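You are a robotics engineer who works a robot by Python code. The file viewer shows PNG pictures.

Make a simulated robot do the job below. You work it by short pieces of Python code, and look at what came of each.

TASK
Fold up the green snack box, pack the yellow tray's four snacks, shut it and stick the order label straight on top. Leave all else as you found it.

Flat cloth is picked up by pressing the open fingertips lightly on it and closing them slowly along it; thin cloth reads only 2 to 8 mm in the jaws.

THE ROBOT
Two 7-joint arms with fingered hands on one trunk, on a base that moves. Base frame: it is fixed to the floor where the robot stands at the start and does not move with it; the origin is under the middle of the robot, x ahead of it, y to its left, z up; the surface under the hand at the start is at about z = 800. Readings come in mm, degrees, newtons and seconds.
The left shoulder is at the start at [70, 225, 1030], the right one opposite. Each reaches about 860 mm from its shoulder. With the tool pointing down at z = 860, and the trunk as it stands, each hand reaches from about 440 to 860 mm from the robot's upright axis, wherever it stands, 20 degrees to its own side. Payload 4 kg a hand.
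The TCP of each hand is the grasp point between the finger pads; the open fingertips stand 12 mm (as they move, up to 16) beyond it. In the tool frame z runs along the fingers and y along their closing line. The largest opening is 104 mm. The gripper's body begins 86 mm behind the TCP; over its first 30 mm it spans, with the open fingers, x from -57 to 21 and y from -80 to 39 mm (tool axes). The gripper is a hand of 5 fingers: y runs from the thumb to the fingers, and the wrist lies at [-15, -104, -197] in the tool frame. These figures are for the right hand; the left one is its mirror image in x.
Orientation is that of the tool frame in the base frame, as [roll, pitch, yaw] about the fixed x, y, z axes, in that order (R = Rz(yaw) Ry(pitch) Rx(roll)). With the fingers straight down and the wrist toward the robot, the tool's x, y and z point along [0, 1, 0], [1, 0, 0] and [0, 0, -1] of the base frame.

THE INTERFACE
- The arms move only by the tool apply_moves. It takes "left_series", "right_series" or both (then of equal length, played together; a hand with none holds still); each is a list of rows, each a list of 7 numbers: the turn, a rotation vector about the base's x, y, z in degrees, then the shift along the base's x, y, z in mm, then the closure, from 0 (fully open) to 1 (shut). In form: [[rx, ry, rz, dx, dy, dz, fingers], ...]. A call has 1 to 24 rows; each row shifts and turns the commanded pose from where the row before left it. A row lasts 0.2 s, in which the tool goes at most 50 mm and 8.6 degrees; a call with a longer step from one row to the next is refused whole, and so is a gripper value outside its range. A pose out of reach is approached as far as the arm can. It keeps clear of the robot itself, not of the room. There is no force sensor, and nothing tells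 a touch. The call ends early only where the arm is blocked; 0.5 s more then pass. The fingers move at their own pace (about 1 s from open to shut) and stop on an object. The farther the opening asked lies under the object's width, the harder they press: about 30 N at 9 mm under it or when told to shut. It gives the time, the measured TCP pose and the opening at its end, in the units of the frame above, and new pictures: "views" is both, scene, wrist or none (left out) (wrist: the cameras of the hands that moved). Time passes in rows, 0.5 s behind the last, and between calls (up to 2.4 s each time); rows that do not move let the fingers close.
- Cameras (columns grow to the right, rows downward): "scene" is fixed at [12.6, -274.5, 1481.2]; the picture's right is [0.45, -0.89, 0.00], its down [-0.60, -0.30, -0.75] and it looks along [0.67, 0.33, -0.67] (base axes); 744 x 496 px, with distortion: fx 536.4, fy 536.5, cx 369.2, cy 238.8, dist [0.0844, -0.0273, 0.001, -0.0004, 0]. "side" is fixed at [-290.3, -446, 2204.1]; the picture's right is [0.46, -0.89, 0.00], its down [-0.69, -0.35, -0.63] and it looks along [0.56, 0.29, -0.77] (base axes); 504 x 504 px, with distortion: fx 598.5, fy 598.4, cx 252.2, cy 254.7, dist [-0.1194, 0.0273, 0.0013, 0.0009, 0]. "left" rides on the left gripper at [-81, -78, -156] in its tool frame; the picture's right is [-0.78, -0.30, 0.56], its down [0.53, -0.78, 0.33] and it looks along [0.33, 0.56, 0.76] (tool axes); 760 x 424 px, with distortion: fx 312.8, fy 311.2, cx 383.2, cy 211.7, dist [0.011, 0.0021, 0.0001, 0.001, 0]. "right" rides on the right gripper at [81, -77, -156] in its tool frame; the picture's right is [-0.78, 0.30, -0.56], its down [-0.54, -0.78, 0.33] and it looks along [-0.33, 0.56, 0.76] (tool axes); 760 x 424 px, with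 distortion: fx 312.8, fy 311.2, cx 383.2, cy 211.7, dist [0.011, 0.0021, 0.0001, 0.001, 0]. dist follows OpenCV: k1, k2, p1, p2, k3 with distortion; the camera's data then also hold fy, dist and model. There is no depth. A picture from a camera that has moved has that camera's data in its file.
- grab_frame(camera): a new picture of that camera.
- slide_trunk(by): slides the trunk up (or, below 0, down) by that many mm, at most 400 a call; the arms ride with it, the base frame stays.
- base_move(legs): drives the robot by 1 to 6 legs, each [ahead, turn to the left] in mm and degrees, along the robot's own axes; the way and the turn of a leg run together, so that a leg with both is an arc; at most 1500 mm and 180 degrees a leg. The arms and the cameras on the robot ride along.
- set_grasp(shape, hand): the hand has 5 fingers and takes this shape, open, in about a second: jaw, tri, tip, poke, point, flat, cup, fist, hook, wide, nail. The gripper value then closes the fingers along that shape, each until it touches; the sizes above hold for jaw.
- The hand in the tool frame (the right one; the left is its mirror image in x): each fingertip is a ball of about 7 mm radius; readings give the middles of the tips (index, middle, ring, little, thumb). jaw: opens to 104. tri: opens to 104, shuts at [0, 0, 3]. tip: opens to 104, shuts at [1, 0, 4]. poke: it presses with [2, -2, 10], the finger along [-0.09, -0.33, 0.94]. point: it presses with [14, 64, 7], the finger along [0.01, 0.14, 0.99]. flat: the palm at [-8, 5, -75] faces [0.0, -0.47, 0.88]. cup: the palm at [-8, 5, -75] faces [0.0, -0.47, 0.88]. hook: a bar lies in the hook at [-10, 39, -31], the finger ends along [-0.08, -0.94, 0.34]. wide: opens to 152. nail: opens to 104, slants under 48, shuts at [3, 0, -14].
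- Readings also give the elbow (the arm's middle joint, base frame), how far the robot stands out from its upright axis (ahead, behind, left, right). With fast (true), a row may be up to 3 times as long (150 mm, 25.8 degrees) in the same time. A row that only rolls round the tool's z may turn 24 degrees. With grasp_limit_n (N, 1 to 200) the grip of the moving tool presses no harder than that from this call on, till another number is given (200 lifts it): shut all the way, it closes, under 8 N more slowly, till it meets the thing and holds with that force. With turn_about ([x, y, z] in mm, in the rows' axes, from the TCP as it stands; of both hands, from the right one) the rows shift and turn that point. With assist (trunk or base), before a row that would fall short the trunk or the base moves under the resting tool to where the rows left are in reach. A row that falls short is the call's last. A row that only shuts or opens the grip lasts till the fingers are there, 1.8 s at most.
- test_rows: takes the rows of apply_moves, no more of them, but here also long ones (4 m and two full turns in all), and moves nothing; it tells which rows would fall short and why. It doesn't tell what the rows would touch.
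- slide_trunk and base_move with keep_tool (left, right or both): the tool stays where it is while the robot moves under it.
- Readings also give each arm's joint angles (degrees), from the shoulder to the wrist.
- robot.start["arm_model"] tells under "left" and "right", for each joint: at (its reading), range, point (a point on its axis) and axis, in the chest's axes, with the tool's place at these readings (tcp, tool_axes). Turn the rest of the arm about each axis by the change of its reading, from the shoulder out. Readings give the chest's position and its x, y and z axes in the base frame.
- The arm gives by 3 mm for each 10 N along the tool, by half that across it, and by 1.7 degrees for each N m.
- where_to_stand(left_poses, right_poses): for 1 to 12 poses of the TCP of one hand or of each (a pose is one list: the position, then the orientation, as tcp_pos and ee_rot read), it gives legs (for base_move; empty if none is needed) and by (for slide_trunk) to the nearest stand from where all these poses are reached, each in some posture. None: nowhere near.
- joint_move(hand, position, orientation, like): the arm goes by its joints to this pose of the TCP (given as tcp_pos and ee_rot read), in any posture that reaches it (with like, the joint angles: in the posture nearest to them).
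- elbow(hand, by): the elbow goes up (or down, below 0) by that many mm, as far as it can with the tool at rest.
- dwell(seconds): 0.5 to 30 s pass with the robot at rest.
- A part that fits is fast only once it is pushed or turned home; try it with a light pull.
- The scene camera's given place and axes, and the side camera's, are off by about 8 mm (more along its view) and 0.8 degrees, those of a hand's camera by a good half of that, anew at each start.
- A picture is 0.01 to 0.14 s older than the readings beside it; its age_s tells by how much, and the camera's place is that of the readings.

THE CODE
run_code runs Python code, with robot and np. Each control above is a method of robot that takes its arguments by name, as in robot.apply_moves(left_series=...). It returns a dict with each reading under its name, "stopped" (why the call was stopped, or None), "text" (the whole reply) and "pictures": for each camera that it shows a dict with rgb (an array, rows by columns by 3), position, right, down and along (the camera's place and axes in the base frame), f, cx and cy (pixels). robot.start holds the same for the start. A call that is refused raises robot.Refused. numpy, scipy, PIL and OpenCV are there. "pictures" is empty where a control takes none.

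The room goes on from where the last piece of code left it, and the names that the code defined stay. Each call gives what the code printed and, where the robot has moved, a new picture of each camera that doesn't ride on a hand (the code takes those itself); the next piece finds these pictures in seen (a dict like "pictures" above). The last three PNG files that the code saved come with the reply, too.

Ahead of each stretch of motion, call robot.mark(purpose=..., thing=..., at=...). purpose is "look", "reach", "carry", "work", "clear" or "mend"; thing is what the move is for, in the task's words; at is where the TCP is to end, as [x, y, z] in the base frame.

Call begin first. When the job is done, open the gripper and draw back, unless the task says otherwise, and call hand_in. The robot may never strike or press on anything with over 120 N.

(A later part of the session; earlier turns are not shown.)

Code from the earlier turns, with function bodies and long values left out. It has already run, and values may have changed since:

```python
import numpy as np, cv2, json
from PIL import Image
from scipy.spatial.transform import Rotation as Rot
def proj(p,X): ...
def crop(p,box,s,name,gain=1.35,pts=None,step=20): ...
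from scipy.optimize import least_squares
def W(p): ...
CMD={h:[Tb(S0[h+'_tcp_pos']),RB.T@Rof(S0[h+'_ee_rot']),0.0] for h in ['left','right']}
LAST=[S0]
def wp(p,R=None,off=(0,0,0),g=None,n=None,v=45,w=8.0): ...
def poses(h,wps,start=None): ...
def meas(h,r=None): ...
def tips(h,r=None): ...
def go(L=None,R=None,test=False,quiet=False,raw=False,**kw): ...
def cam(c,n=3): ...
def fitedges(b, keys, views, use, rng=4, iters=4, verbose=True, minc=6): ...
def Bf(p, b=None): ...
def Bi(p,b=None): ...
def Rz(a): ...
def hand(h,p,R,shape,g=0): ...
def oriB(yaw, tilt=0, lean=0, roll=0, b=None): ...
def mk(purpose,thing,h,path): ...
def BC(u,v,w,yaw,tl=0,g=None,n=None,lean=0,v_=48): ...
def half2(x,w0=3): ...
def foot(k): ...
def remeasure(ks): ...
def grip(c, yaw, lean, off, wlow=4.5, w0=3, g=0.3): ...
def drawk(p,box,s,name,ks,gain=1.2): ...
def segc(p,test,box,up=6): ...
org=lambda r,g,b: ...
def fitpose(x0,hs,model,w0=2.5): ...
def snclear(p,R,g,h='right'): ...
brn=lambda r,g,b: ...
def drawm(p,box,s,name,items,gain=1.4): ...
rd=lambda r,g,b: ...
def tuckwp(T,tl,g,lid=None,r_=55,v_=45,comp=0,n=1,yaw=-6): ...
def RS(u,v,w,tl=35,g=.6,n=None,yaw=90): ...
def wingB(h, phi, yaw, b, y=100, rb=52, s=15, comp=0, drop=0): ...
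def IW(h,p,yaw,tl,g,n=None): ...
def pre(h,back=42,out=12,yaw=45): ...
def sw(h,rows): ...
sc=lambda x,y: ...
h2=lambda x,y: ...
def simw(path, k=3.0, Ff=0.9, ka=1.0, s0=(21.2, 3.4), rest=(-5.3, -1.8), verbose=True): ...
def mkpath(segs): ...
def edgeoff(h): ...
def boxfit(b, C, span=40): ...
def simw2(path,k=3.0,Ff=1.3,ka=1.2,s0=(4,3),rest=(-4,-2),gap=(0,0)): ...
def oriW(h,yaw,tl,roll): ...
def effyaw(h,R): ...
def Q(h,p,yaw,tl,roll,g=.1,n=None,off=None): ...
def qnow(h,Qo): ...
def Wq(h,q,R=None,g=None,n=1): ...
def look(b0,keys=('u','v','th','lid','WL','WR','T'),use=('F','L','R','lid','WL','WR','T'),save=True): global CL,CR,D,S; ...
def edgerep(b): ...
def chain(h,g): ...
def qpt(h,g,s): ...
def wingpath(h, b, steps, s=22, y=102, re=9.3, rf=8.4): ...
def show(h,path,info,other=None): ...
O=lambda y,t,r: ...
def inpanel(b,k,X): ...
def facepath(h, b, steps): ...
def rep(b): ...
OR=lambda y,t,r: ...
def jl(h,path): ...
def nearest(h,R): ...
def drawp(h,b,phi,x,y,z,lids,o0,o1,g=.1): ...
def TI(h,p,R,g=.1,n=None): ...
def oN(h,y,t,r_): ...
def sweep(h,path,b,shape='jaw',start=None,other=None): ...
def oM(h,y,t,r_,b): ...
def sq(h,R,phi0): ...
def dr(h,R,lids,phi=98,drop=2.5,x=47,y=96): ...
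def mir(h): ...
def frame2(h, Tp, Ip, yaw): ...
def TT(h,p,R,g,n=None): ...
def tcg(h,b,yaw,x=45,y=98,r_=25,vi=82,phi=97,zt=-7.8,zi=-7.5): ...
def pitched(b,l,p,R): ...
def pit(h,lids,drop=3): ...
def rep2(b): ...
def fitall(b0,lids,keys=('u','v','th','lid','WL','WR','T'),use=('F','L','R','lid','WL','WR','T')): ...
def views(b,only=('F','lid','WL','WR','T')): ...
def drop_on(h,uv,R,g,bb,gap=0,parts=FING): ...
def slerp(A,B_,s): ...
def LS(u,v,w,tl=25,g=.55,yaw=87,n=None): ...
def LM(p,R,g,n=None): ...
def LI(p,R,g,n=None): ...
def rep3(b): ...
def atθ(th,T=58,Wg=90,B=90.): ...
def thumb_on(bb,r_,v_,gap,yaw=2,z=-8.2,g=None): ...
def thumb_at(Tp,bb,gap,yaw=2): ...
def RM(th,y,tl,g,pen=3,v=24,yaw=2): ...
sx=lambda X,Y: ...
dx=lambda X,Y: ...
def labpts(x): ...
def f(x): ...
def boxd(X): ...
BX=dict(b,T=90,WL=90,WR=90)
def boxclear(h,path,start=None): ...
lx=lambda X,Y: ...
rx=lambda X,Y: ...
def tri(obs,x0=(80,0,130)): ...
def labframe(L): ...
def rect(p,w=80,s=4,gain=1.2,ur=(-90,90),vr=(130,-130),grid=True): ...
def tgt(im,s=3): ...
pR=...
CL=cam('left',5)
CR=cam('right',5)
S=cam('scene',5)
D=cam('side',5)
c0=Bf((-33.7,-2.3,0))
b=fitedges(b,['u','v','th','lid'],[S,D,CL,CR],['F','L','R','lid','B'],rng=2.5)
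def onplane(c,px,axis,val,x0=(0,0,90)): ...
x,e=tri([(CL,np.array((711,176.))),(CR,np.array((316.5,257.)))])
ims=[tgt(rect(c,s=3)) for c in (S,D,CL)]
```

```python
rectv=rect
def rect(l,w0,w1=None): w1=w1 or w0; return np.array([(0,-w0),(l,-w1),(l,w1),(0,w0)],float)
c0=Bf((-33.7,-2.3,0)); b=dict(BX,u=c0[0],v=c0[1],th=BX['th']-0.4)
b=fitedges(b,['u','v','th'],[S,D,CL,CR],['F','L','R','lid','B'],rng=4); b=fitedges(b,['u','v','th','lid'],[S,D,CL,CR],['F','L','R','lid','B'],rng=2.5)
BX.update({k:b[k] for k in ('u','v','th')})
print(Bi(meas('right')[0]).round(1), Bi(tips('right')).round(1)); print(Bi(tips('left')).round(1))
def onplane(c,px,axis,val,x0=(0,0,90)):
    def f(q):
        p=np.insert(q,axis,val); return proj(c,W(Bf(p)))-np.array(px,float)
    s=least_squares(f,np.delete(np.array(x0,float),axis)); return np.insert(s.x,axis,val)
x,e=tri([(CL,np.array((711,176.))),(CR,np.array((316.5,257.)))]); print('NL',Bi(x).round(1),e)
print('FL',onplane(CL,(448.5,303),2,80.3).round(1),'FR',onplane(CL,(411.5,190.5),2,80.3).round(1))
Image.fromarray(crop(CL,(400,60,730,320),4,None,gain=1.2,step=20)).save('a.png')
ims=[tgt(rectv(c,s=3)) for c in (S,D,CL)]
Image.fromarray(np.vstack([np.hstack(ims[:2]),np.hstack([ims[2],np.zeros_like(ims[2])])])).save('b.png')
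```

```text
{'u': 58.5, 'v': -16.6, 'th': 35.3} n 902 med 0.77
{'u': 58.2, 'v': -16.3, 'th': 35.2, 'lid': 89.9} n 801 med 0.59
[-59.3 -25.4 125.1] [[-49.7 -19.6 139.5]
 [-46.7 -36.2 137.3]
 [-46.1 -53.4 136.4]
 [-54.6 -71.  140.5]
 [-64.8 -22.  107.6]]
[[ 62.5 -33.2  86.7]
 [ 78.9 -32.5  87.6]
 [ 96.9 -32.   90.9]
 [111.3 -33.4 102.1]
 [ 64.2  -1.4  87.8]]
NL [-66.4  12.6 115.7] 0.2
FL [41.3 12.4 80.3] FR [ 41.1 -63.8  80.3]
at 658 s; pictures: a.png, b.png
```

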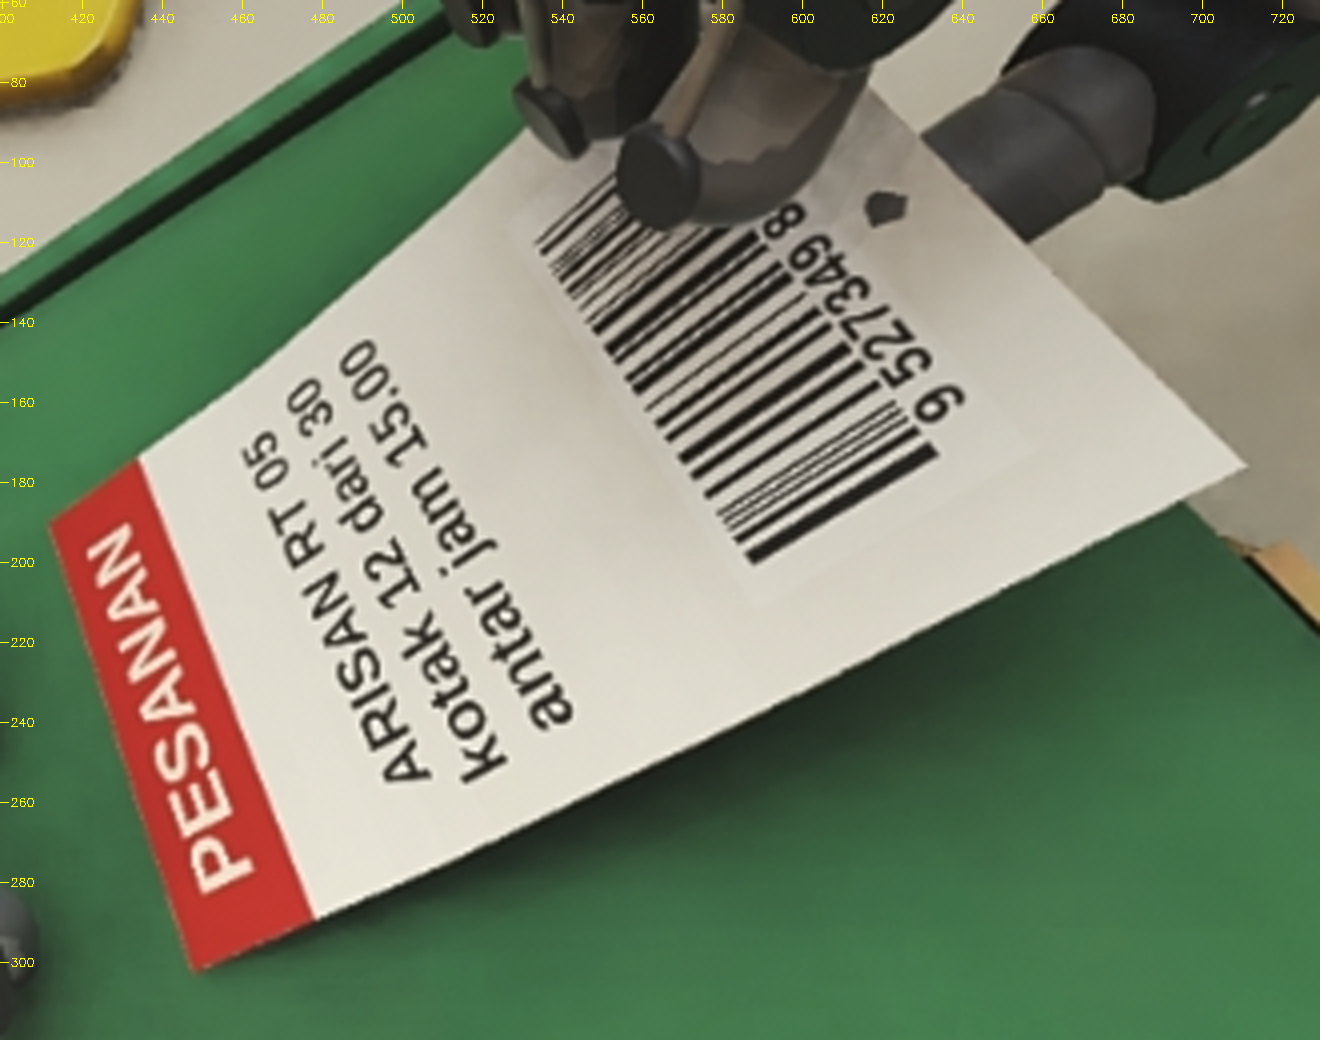

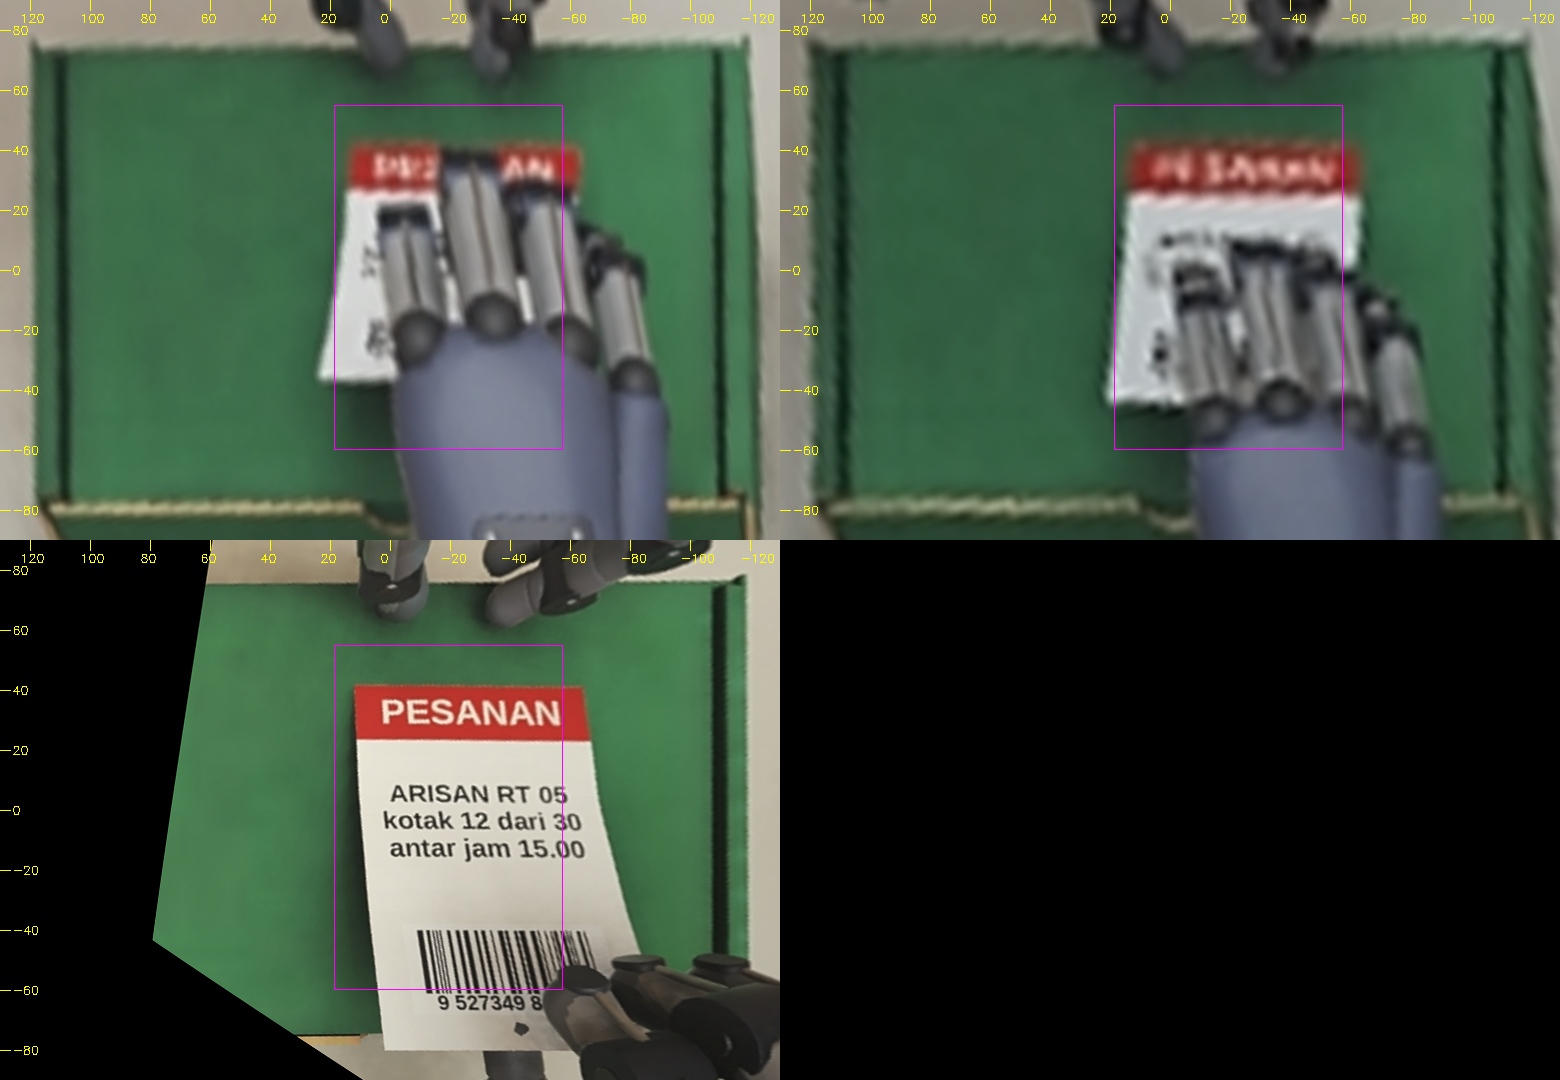

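```python
def px(x,y): return (400+(x+.5)/4-.5,60+(y+.5)/4-.5)
for q in [(194,971),(315,921),(450,860),(600,794),(750,721),(900,645),(1050,566),(1247,465)]: print('L',onplane(CL,px(*q),1,12.5).round(1))
for q in [(48,524),(140,455),(240,385),(330,309),(430,218),(525,130)]: print('R',onplane(CL,px(*q),1,-63.7).round(1))
for w in (110,112,114): print('spot',onplane(CL,px(885,208),2,w).round(1))
print(Bi(meas('right')[0]), (Rz(-BX['th'])@CMD['right'][1]).round(2), Bi(CMD['right'][0]))
```

```text
L [40.7 12.5 82.2]
L [22.6 12.5 84.2]
L [ 4.  12.5 88.5]
L [-13.8  12.5  92.1]
L [-29.5  12.5  97.8]
L [-42.9  12.5 103.7]
L [-54.2  12.5 109.6]
L [-66.6  12.5 115.6]
R [ 41.  -63.7  80.2]
R [ 21.5 -63.7  84.2]
R [  2.9 -63.7  87.1]
R [-13.2 -63.7  92.1]
R [-29.5 -63.7  98.2]
R [-43.2 -63.7 103.6]
spot [-62.8 -26.2 110. ]
spot [-62.1 -25.  112. ]
spot [-61.5 -23.9 114. ]
[-59.30325603 -25.42263892 125.1       ] [[-0.16  0.43  0.89]
 [ 0.97 -0.08  0.21]
 [ 0.16  0.9  -0.41]] [-60.37222941 -24.56156608 124.        ]
at 658 s; pictures: none, as the robot has not moved
```

```python
# the bond point on the thumb, in the tool frame
pm,Rm=meas('right'); OFFB=Rm.T@(Bf((-61.8,-23.5,113.3))-pm); print(OFFB)
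RT0=CMD['right'][1].copy(); c0=Bi(CMD['right'][0]+RT0@OFFB); print('cmd bond pt',c0)
def RB_(du,dv,dw,phi,n=1,g=None):
    Rn=Rz(BX['th'])@Rot.from_euler('y',phi,degrees=True).as_matrix()@Rz(-BX['th'])@RT0
    return wp(Bf(c0+[du,dv,dw]),Rn,off=OFFB,n=n,g=g)
RLp=oriB(-85,0); gL=0.8
pR=[RB_(3,1.5,1,0),RB_(9,4,1,0),RB_(15,6,0,0)]
pL=[LM((79,-32,96),RLp,gL,n=1),LM((66,-33,106),RLp,gL,n=1),LM((50,-34,108),RLp,gL,n=1)]
# preview of the later peel
pk=pR+[RB_(15,6,-12.9,10.6,n=2),RB_(15,6,-12.9,25,n=2),RB_(13,6,-14,40,n=2),RB_(8,6,-16,50,n=2)]
Lpress=poses('left',[LM((45,-34,84),RLp,gL)])[-1]
oth=hand('left',Lpress[0],Lpress[1],'jaw',gL)
for p,R_,g in poses('right',pk):
    N,X,Rr=hand('right',p,R_,'jaw',g); d=boxd(X)-Rr; dd=(np.linalg.norm(X[:,None]-oth[1][None],axis=2)-oth[2][None]-Rr[:,None]); i,j=np.unravel_index(dd.argmin(),dd.shape)
    print(Bi(p).round(0),'box',N[d.argmin()],d.min().round(1),'other',N[i],oth[0][j],dd.min().round(1))
jl('right',pk); go(R=pk,test=True)
```

```text
[  0.34018505 -11.84465036   2.95952747]
cmd bond pt [-62.88629071 -22.63220581 112.20477488]
[-57. -23. 125.] box thumb 12.7 other middle palm 51.1
[-51. -21. 125.] box thumb 11.7 other middle palm 45.5
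[-45. -19. 124.] box thumb 10.7 other middle palm 40.1
[-44. -19. 117.] box thumb 6.7 other middle palm 38.9
[-43. -19. 110.] box thumb 2.7 other middle index 37.3
[-42. -19. 110.] box thumbtip 5.6 other middle index 33.1
[-41. -19. 109.] box thumbtip 6.2 other middle palm 27.0
[-40. -19. 107.] box thumbtip 6.4 other middle palm 21.8
[-40. -19. 106.] box thumbtip 6.5 other middle palm 17.9
[-42. -19. 104.] box thumbtip 6.1 other middle index 16.8
[-44. -19. 102.] box thumbtip 5.6 other middle index 16.0
right [ 38  44 -88 126 -67 -67 111] 0.0 0.0
right [ 38  43 -87 126 -66 -67 111] 0.1 0.0
right [ 38  42 -87 124 -65 -66 111] 0.1 0.0
right [ 39  43 -86 126 -58 -66 107] 0.0 0.0
right [ 41  43 -86 128 -49 -66 103] 0.0 0.0
right [ 44  43 -84 131 -36 -67  98] 0.0 0.0
right [ 47  42 -82 132 -23 -69  94] 0.0 0.0
right [ 51  42 -81 133 -10 -71  90] 0.0 0.0
right [ 55  41 -79 132   3 -73  87] 0.0 0.0
right [ 57  40 -78 131  11 -75  85] 0.0 0.0
right [ 59  40 -77 130  19 -76  84] 0.0 0.0
11 rows; every row is in reach
right fingertips at the last pose, as now bent (base frame): [[499.0, -30.0, 905.0], [502.0, -46.0, 901.0], [506.0, -63.0, 901.0], [508.0, -81.0, 910.0], [465.0, -41.0, 896.0]]
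at 658 s; pictures: scene, side
```

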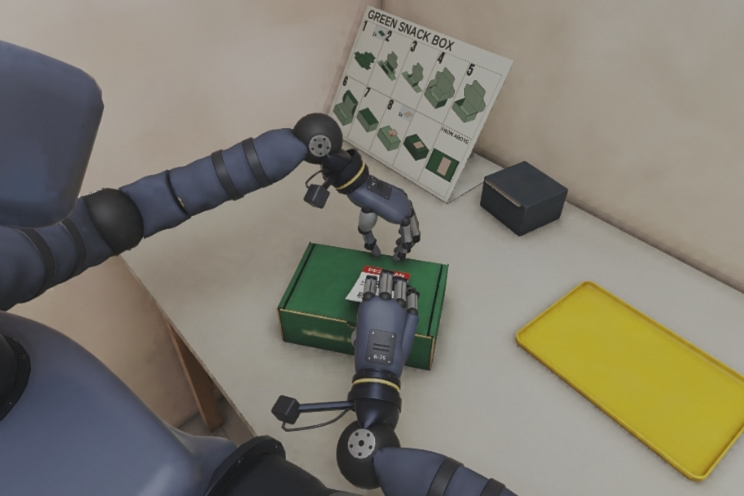

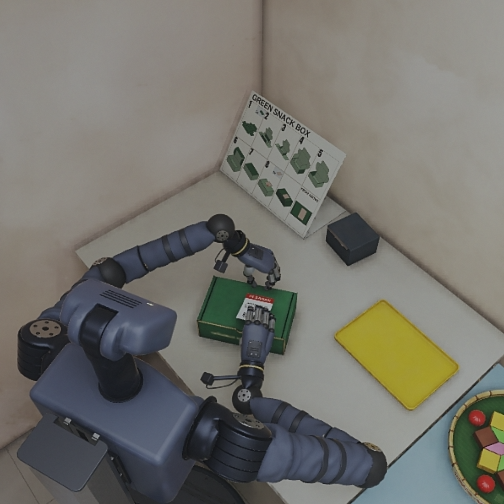

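```python
pR=[RB_(4,2,1,0),RB_(11,4.5,1,0),RB_(16.5,6.5,0.5,0)]
mk('mend','order label','right',pR)
r=go(L=pL,R=pR)
def look():
    global S,D,CL,CR
    S=cam('scene'); D=cam('side'); CL=cam('left'); CR=cam('right')
    pm,Rm=meas('right'); print('bond pt',Bi(pm+Rm@OFFB).round(1),'R tips',Bi(tips('right'))[[0,1,4]].round(1).tolist()); print('L tips',Bi(tips('left'))[[0,1,4]].round(1).tolist(),'L err',(Bi(meas('left')[0])-Bi(CMD['left'][0])).round(1),'R err',(Bi(meas('right')[0])-Bi(CMD['right'][0])).round(1))
    Image.fromarray(np.vstack([crop(CL,(0,0,760,424),1.5,None,gain=1.2,step=40),crop(CR,(0,0,760,424),1.5,None,gain=1.4,step=40)])).save('a.png')
    ims=[tgt(rectv(c,s=3)) for c in (S,D,CL)]
    z=cv2.resize(crop(CR,(260,215,448,345),4,None,gain=2.5),(ims[2].shape[1],ims[2].shape[0]))
    Image.fromarray(np.vstack([np.hstack(ims[:2]),np.hstack([ims[2],z])])).save('b.png')
look()
```

```text
t659.4 left tcp [ 96.6  -9.2 112.1] err [-2.4 -0.1  0.1] rot [0.2 0.1 0.2] w 19.2 q [64, 19, -58, 86, 73, -74, -18] elb [-223.  218.  216.] chest 1150.7
    tips [[102.8, -26.2, 107.9], [115.4, -14.7, 109.3], [85.0, 3.9, 109.2]] tool [[-6.3, 17.0, 4.1], [10.7, 16.4, 2.7], [-0.3, -17.5, 3.0]]
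t659.4 right tcp [ 33.9 -57.5 125.9] err [ 1.1 -1.1  1.4] rot [-0.1  0.1  0. ] w 20.9 q [38, 43, -87, 125, -65, -66, 111] elb [ -40. -520.  151.] chest 1150.7
    tips [[38.4, -47.2, 140.3], [50.5, -59.0, 138.1], [28.4, -58.8, 108.1]] tool [[6.5, 16.6, 3.9], [-10.5, 17.3, 4.0], [0.0, -18.4, 3.1]]
bond pt [-46.1 -17.7 114.1] R tips [[-34.0, -13.8, 140.3], [-30.9, -30.4, 138.1], [-48.8, -17.5, 108.1]]
L tips [[30.8, -33.8, 107.9], [47.6, -31.7, 109.3], [33.6, 1.1, 109.2]] L err [-2.   1.3  0.1] R err [ 0.3 -1.6  1.4]
at 659 s; pictures: scene, side, a.png, b.png
```

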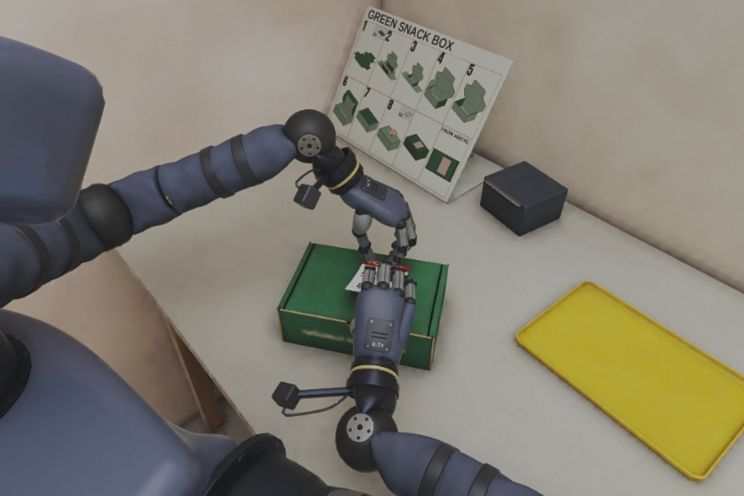

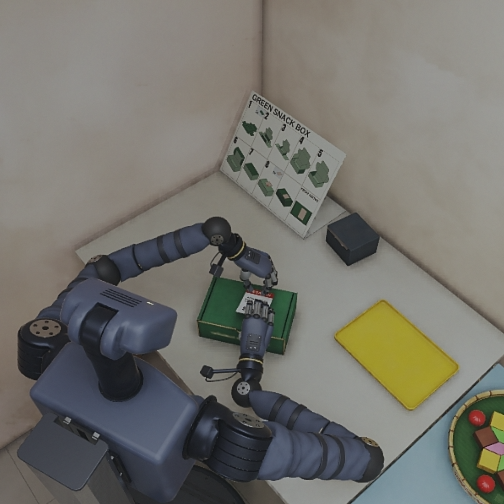

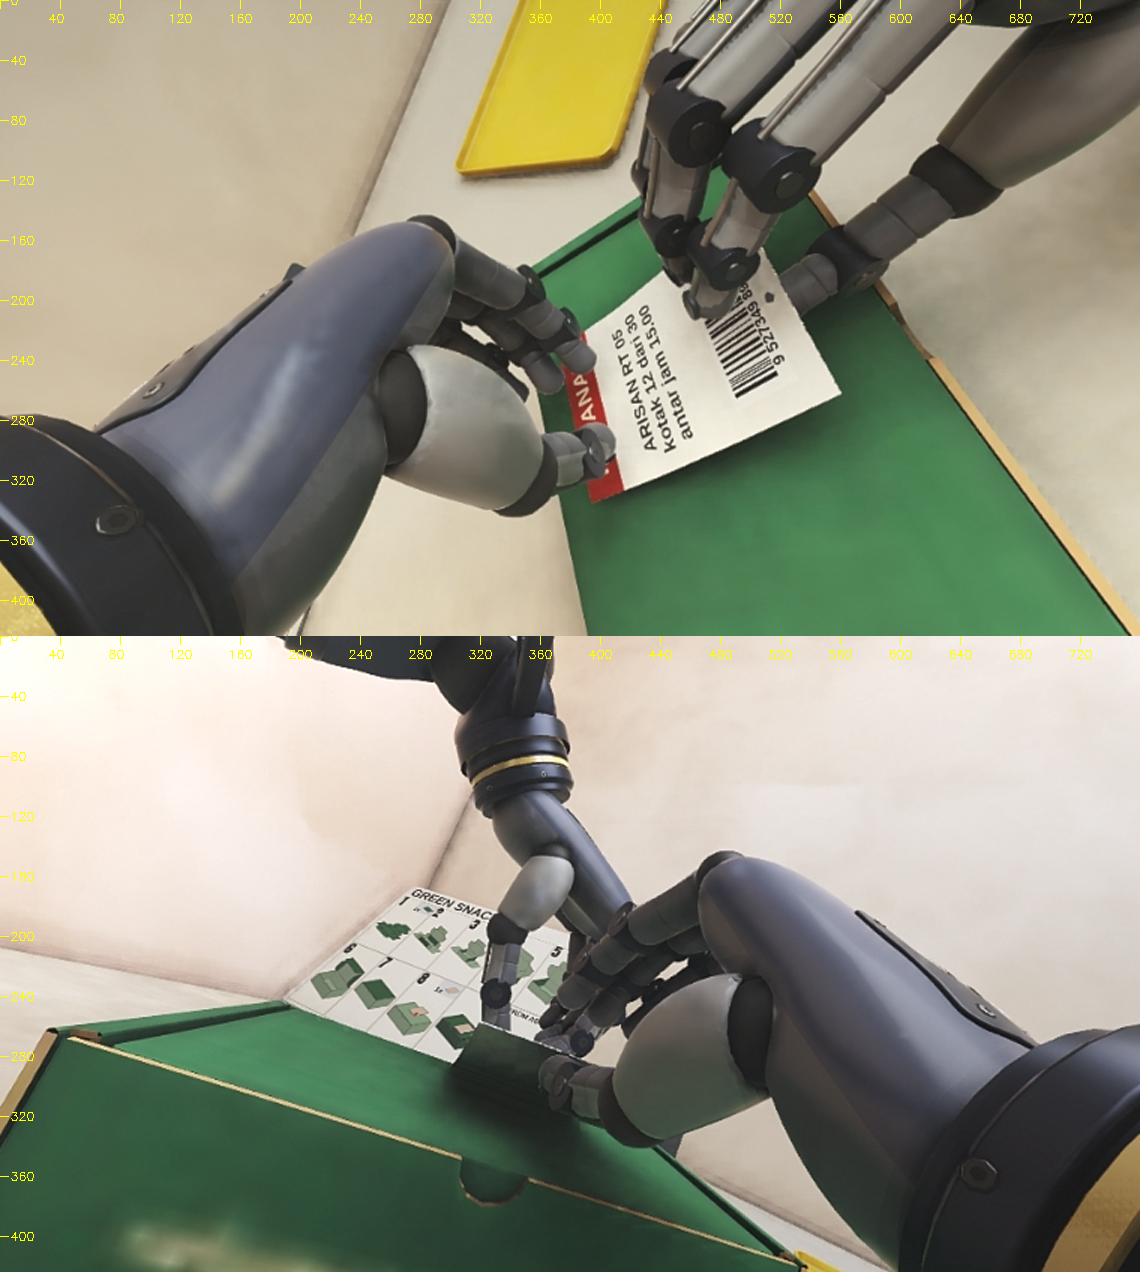

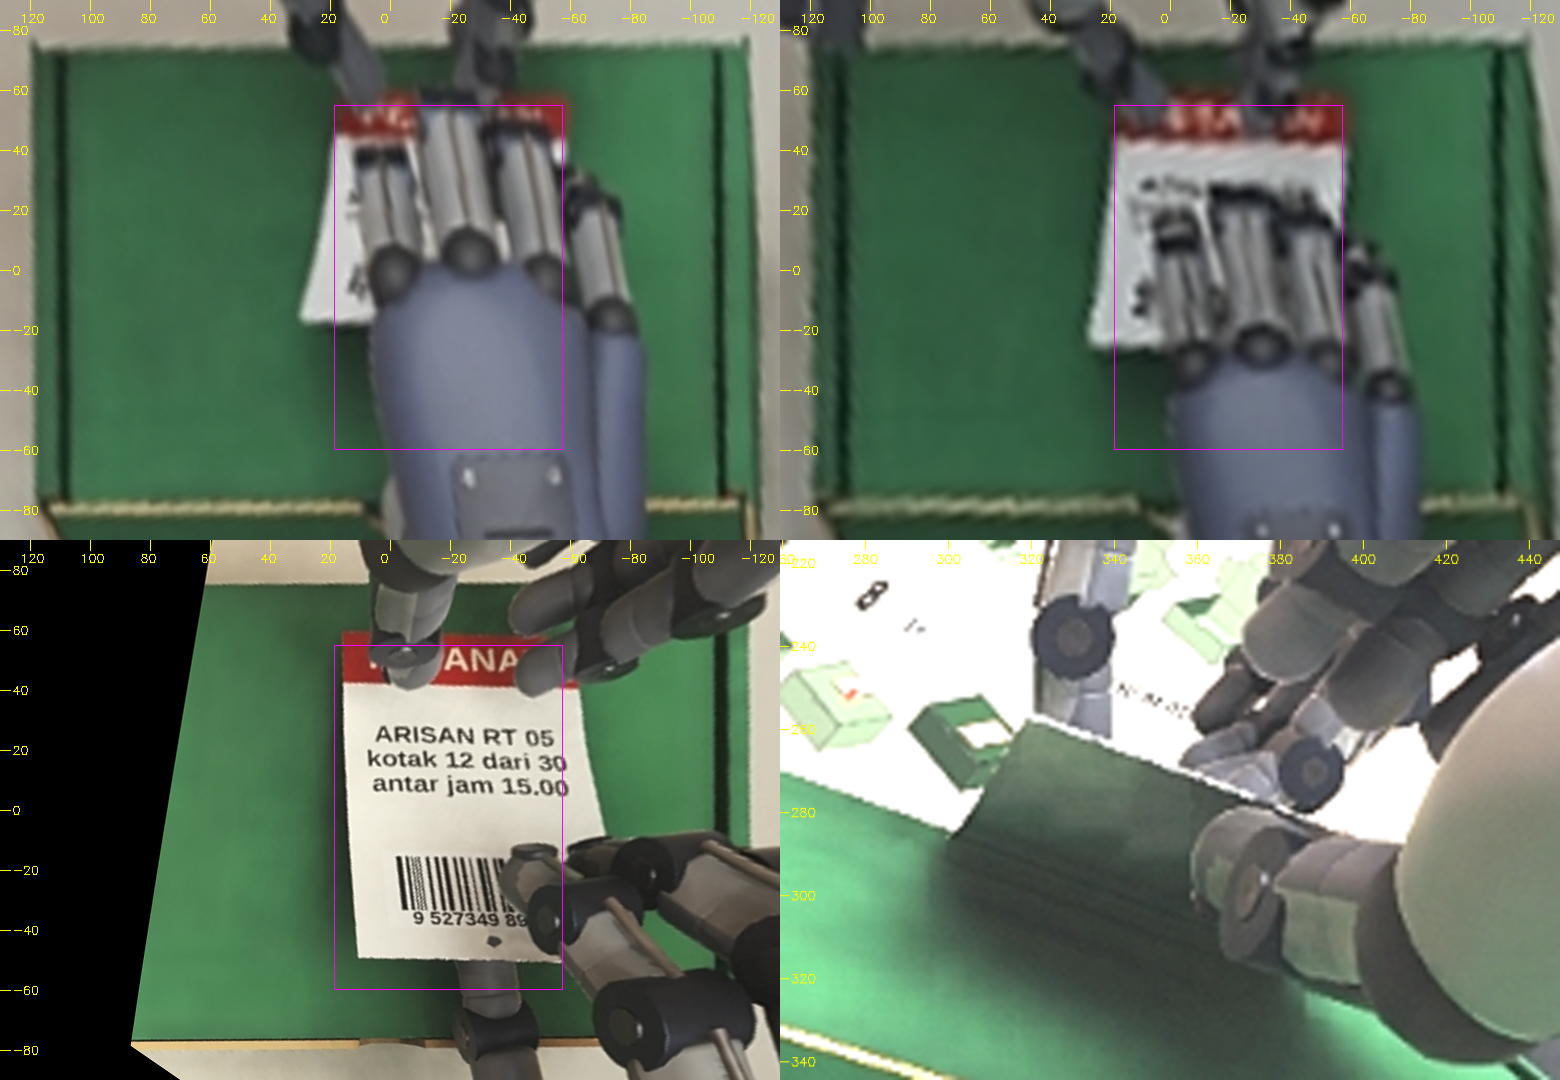

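```python
def RB_(du,dv,dw,phi,n=1,g=None,yaw=0.9):
    Rn=Rz(BX['th']+yaw)@Rot.from_euler('y',phi,degrees=True).as_matrix()@Rz(-BX['th'])@RT0
    return wp(Bf(c0+[du,dv,dw]),Rn,off=OFFB,n=n,g=g)
pR=[RB_(16.5,6.7,-3.5,5,yaw=0.4),RB_(17,7,-8,10,yaw=0.8),RB_(17.5,7,-12,15)]
pL=[LM((47,-36,104),RLp,gL,n=2),LM((46,-37,98),RLp,gL,n=1),LM((46,-37,92),RLp,gL,n=1),LM((46,-37,87.5),RLp,gL,n=1),LM((46,-37,84),RLp,gL,n=1),LM((46,-37,84),RLp,gL,n=1)]
boxclear('right',pR); go(L=pL,R=pR,test=True)
mk('work','order label','left',pL)
r=go(L=pL,R=pR)
look()
```

```text
[ 33. -56. 120.] 0.8 box thumb 9 table 75 other 49
[ 35. -54. 115.] 0.8 box thumb 7 table 89 other 47
[ 36. -54. 111.] 0.8 box thumb 6 table 87 other 45
7 rows; every row is in reach
left fingertips at the last pose, as now bent (base frame): [[557.0, -42.0, 886.0], [573.0, -37.0, 887.0], [589.0, -33.0, 890.0], [604.0, -30.0, 902.0], [552.0, -6.0, 887.0]]
right fingertips at the last pose, as now bent (base frame): [[499.0, -29.0, 924.0], [505.0, -45.0, 921.0], [509.0, -61.0, 920.0], [506.0, -80.0, 927.0], [477.0, -37.0, 896.0]]
t661.9 left tcp [ 96.2 -15.   93.2] err [-1.2 -1.2  5.2] rot [-0.  -0.1  0.2] w 21.8 q [62, 19, -59, 86, 72, -72, -18] elb [-224.  215.  208.] chest 1148.9
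    tips [[104.0, -33.1, 89.3], [115.0, -20.5, 90.5], [85.2, -1.9, 90.3]] tool [[-5.9, 18.8, 3.9], [10.7, 16.4, 2.7], [0.1, -17.1, 2.9]]
t661.9 right tcp [ 36.4 -54.2 112.7] err [ 0.7 -0.5  1.8] rot [-0.2 -0.   0.3] w 19.4 q [44, 44, -85, 130, -40, -65, 100] elb [ -26. -522.  169.] chest 1148.9
    tips [[43.4, -41.7, 124.1], [55.2, -53.6, 121.2], [28.1, -58.6, 97.4]] tool [[6.5, 16.6, 3.9], [-10.5, 17.3, 4.0], [-0.7, -17.7, 2.8]]
bond pt [-45.2 -16.5 102. ] R tips [[-26.8, -12.2, 124.1], [-24.0, -28.7, 121.2], [-49.0, -17.2, 97.4]]
L tips [[27.7, -40.1, 89.3], [44.0, -36.2, 90.5], [30.4, -3.8, 90.3]] L err [-1.6 -0.3  5.2] R err [ 0.3 -0.8  1.8]
at 662 s; pictures: scene, side, a.png, b.png
```

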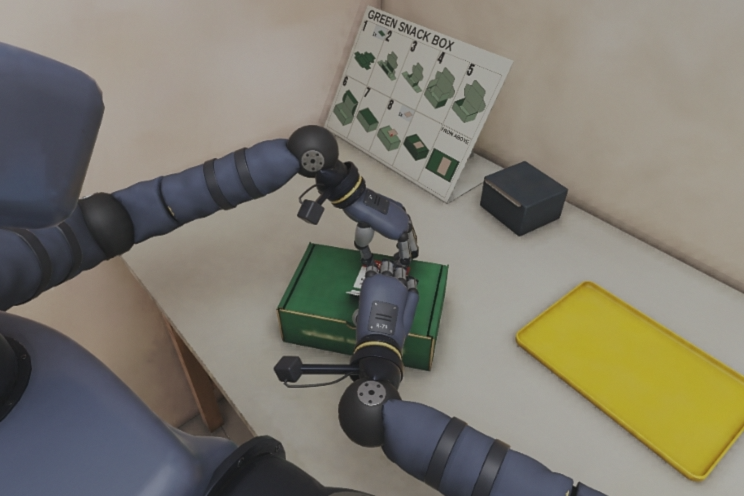

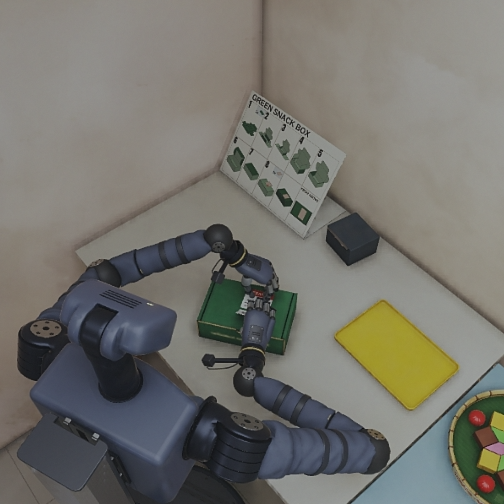

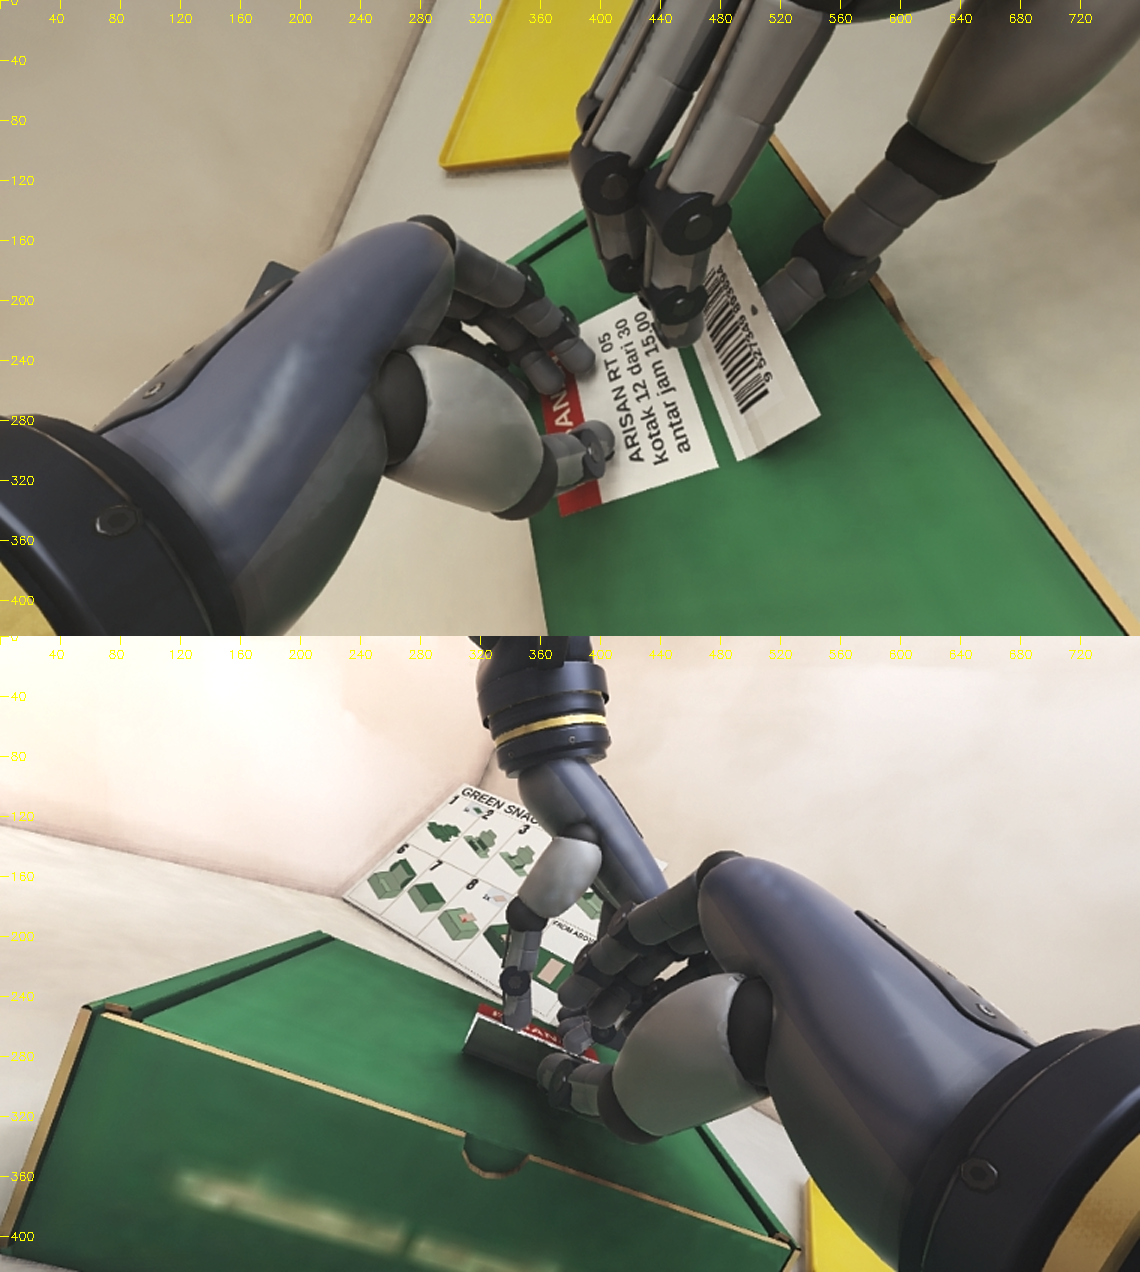

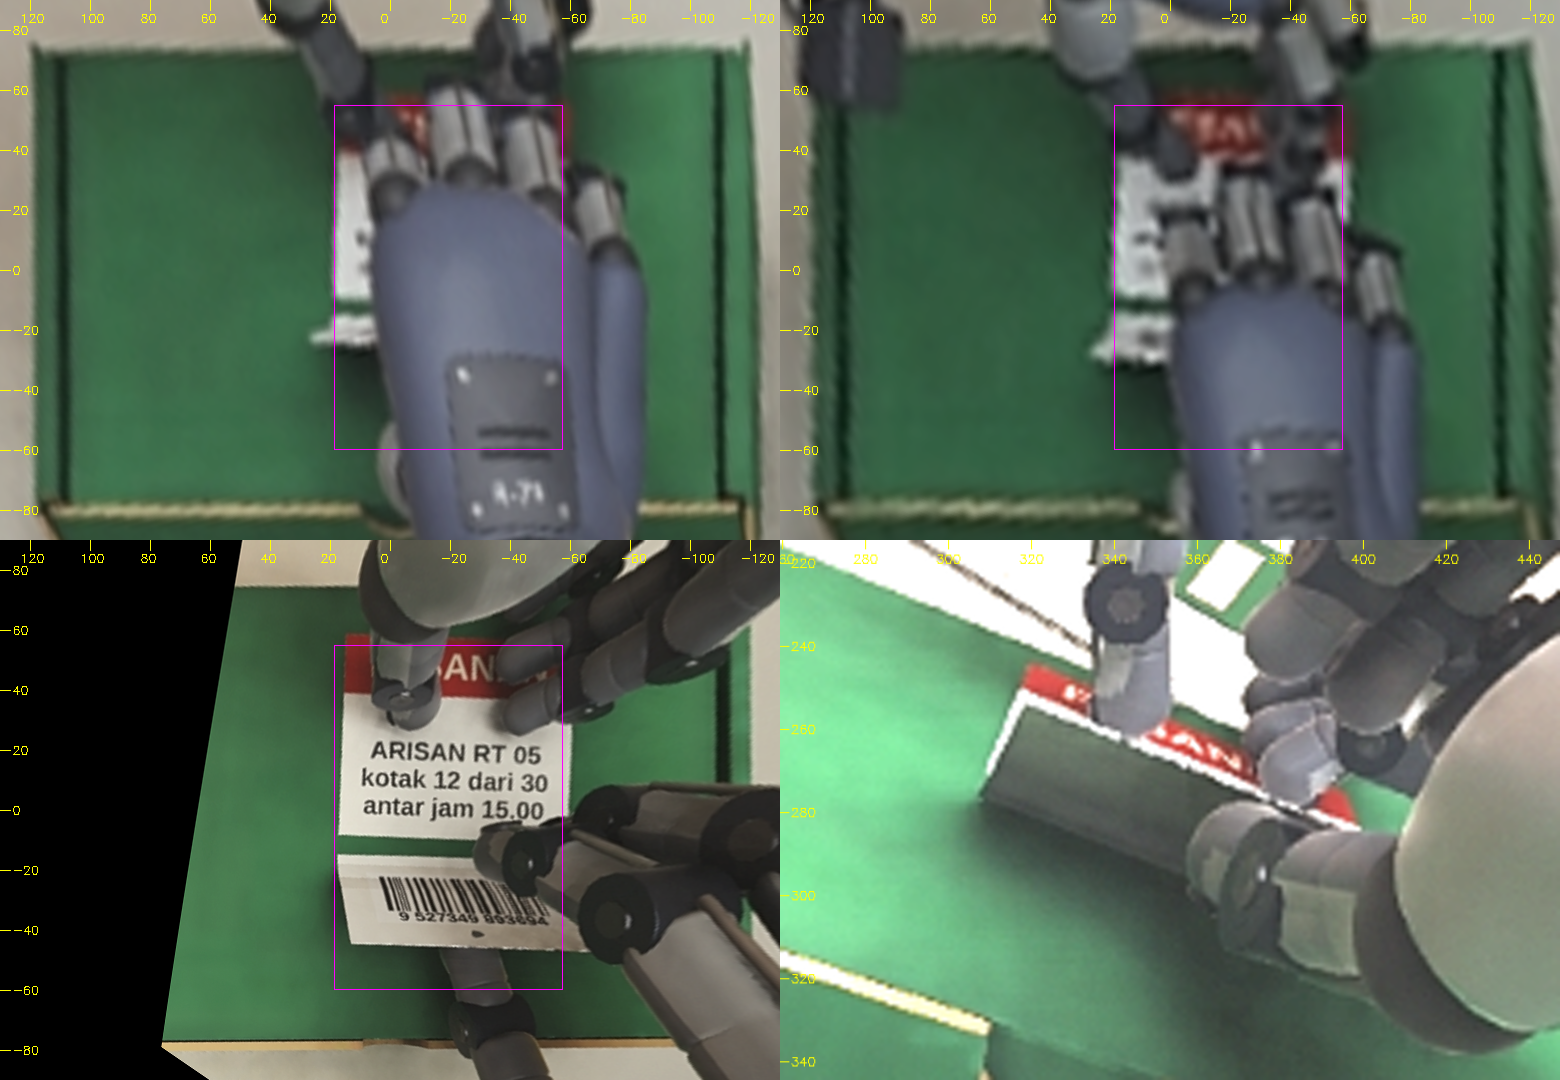

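```python
pR=[RB_(18,7,-12.5,19),RB_(18.7,7,-13,23),RB_(19.3,7,-13.5,27)]
boxclear('right',pR); go(R=pR,test=True)
mk('mend','order label','right',pR)
r=go(R=pR)
look()
Image.fromarray(crop(CL,(430,150,590,330),6,None,gain=1.1,step=20)).save('c.png')
```

```text
[ 37. -53. 110.] 0.8 box thumbtip 6 table 88 other 31
[ 38. -52. 109.] 0.8 box thumbtip 6 table 87 other 26
[ 39. -51. 108.] 0.8 box thumbtip 6 table 87 other 22
3 rows; every row is in reach
right fingertips at the last pose, as now bent (base frame): [[505.0, -28.0, 918.0], [510.0, -43.0, 914.0], [514.0, -60.0, 914.0], [512.0, -79.0, 921.0], [478.0, -37.0, 896.0]]
t663.1 right tcp [ 41.1 -53.4 109. ] err [ 2.2 -2.1  0.9] rot [-0.3 -0.   0.1] w 19.7 q [50, 43, -82, 132, -18, -67, 93] elb [  -7. -506.  184.] chest 1148.8
    tips [[49.8, -39.8, 117.4], [61.0, -52.1, 114.1], [29.9, -59.2, 95.6]] tool [[6.5, 16.6, 3.9], [-10.5, 17.3, 4.0], [-0.2, -18.1, 3.2]]
bond pt [-43.  -18.7  99.6] R tips [[-20.4, -14.3, 117.4], [-18.3, -30.9, 114.1], [-47.8, -18.8, 95.6]]
L tips [[27.2, -39.9, 87.6], [43.8, -37.6, 88.5], [29.9, -5.2, 89.2]] L err [-1.8 -1.6  3.3] R err [ 0.6 -3.   0.9]
at 663 s; pictures: scene, side, a.png, b.png, c.png
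```

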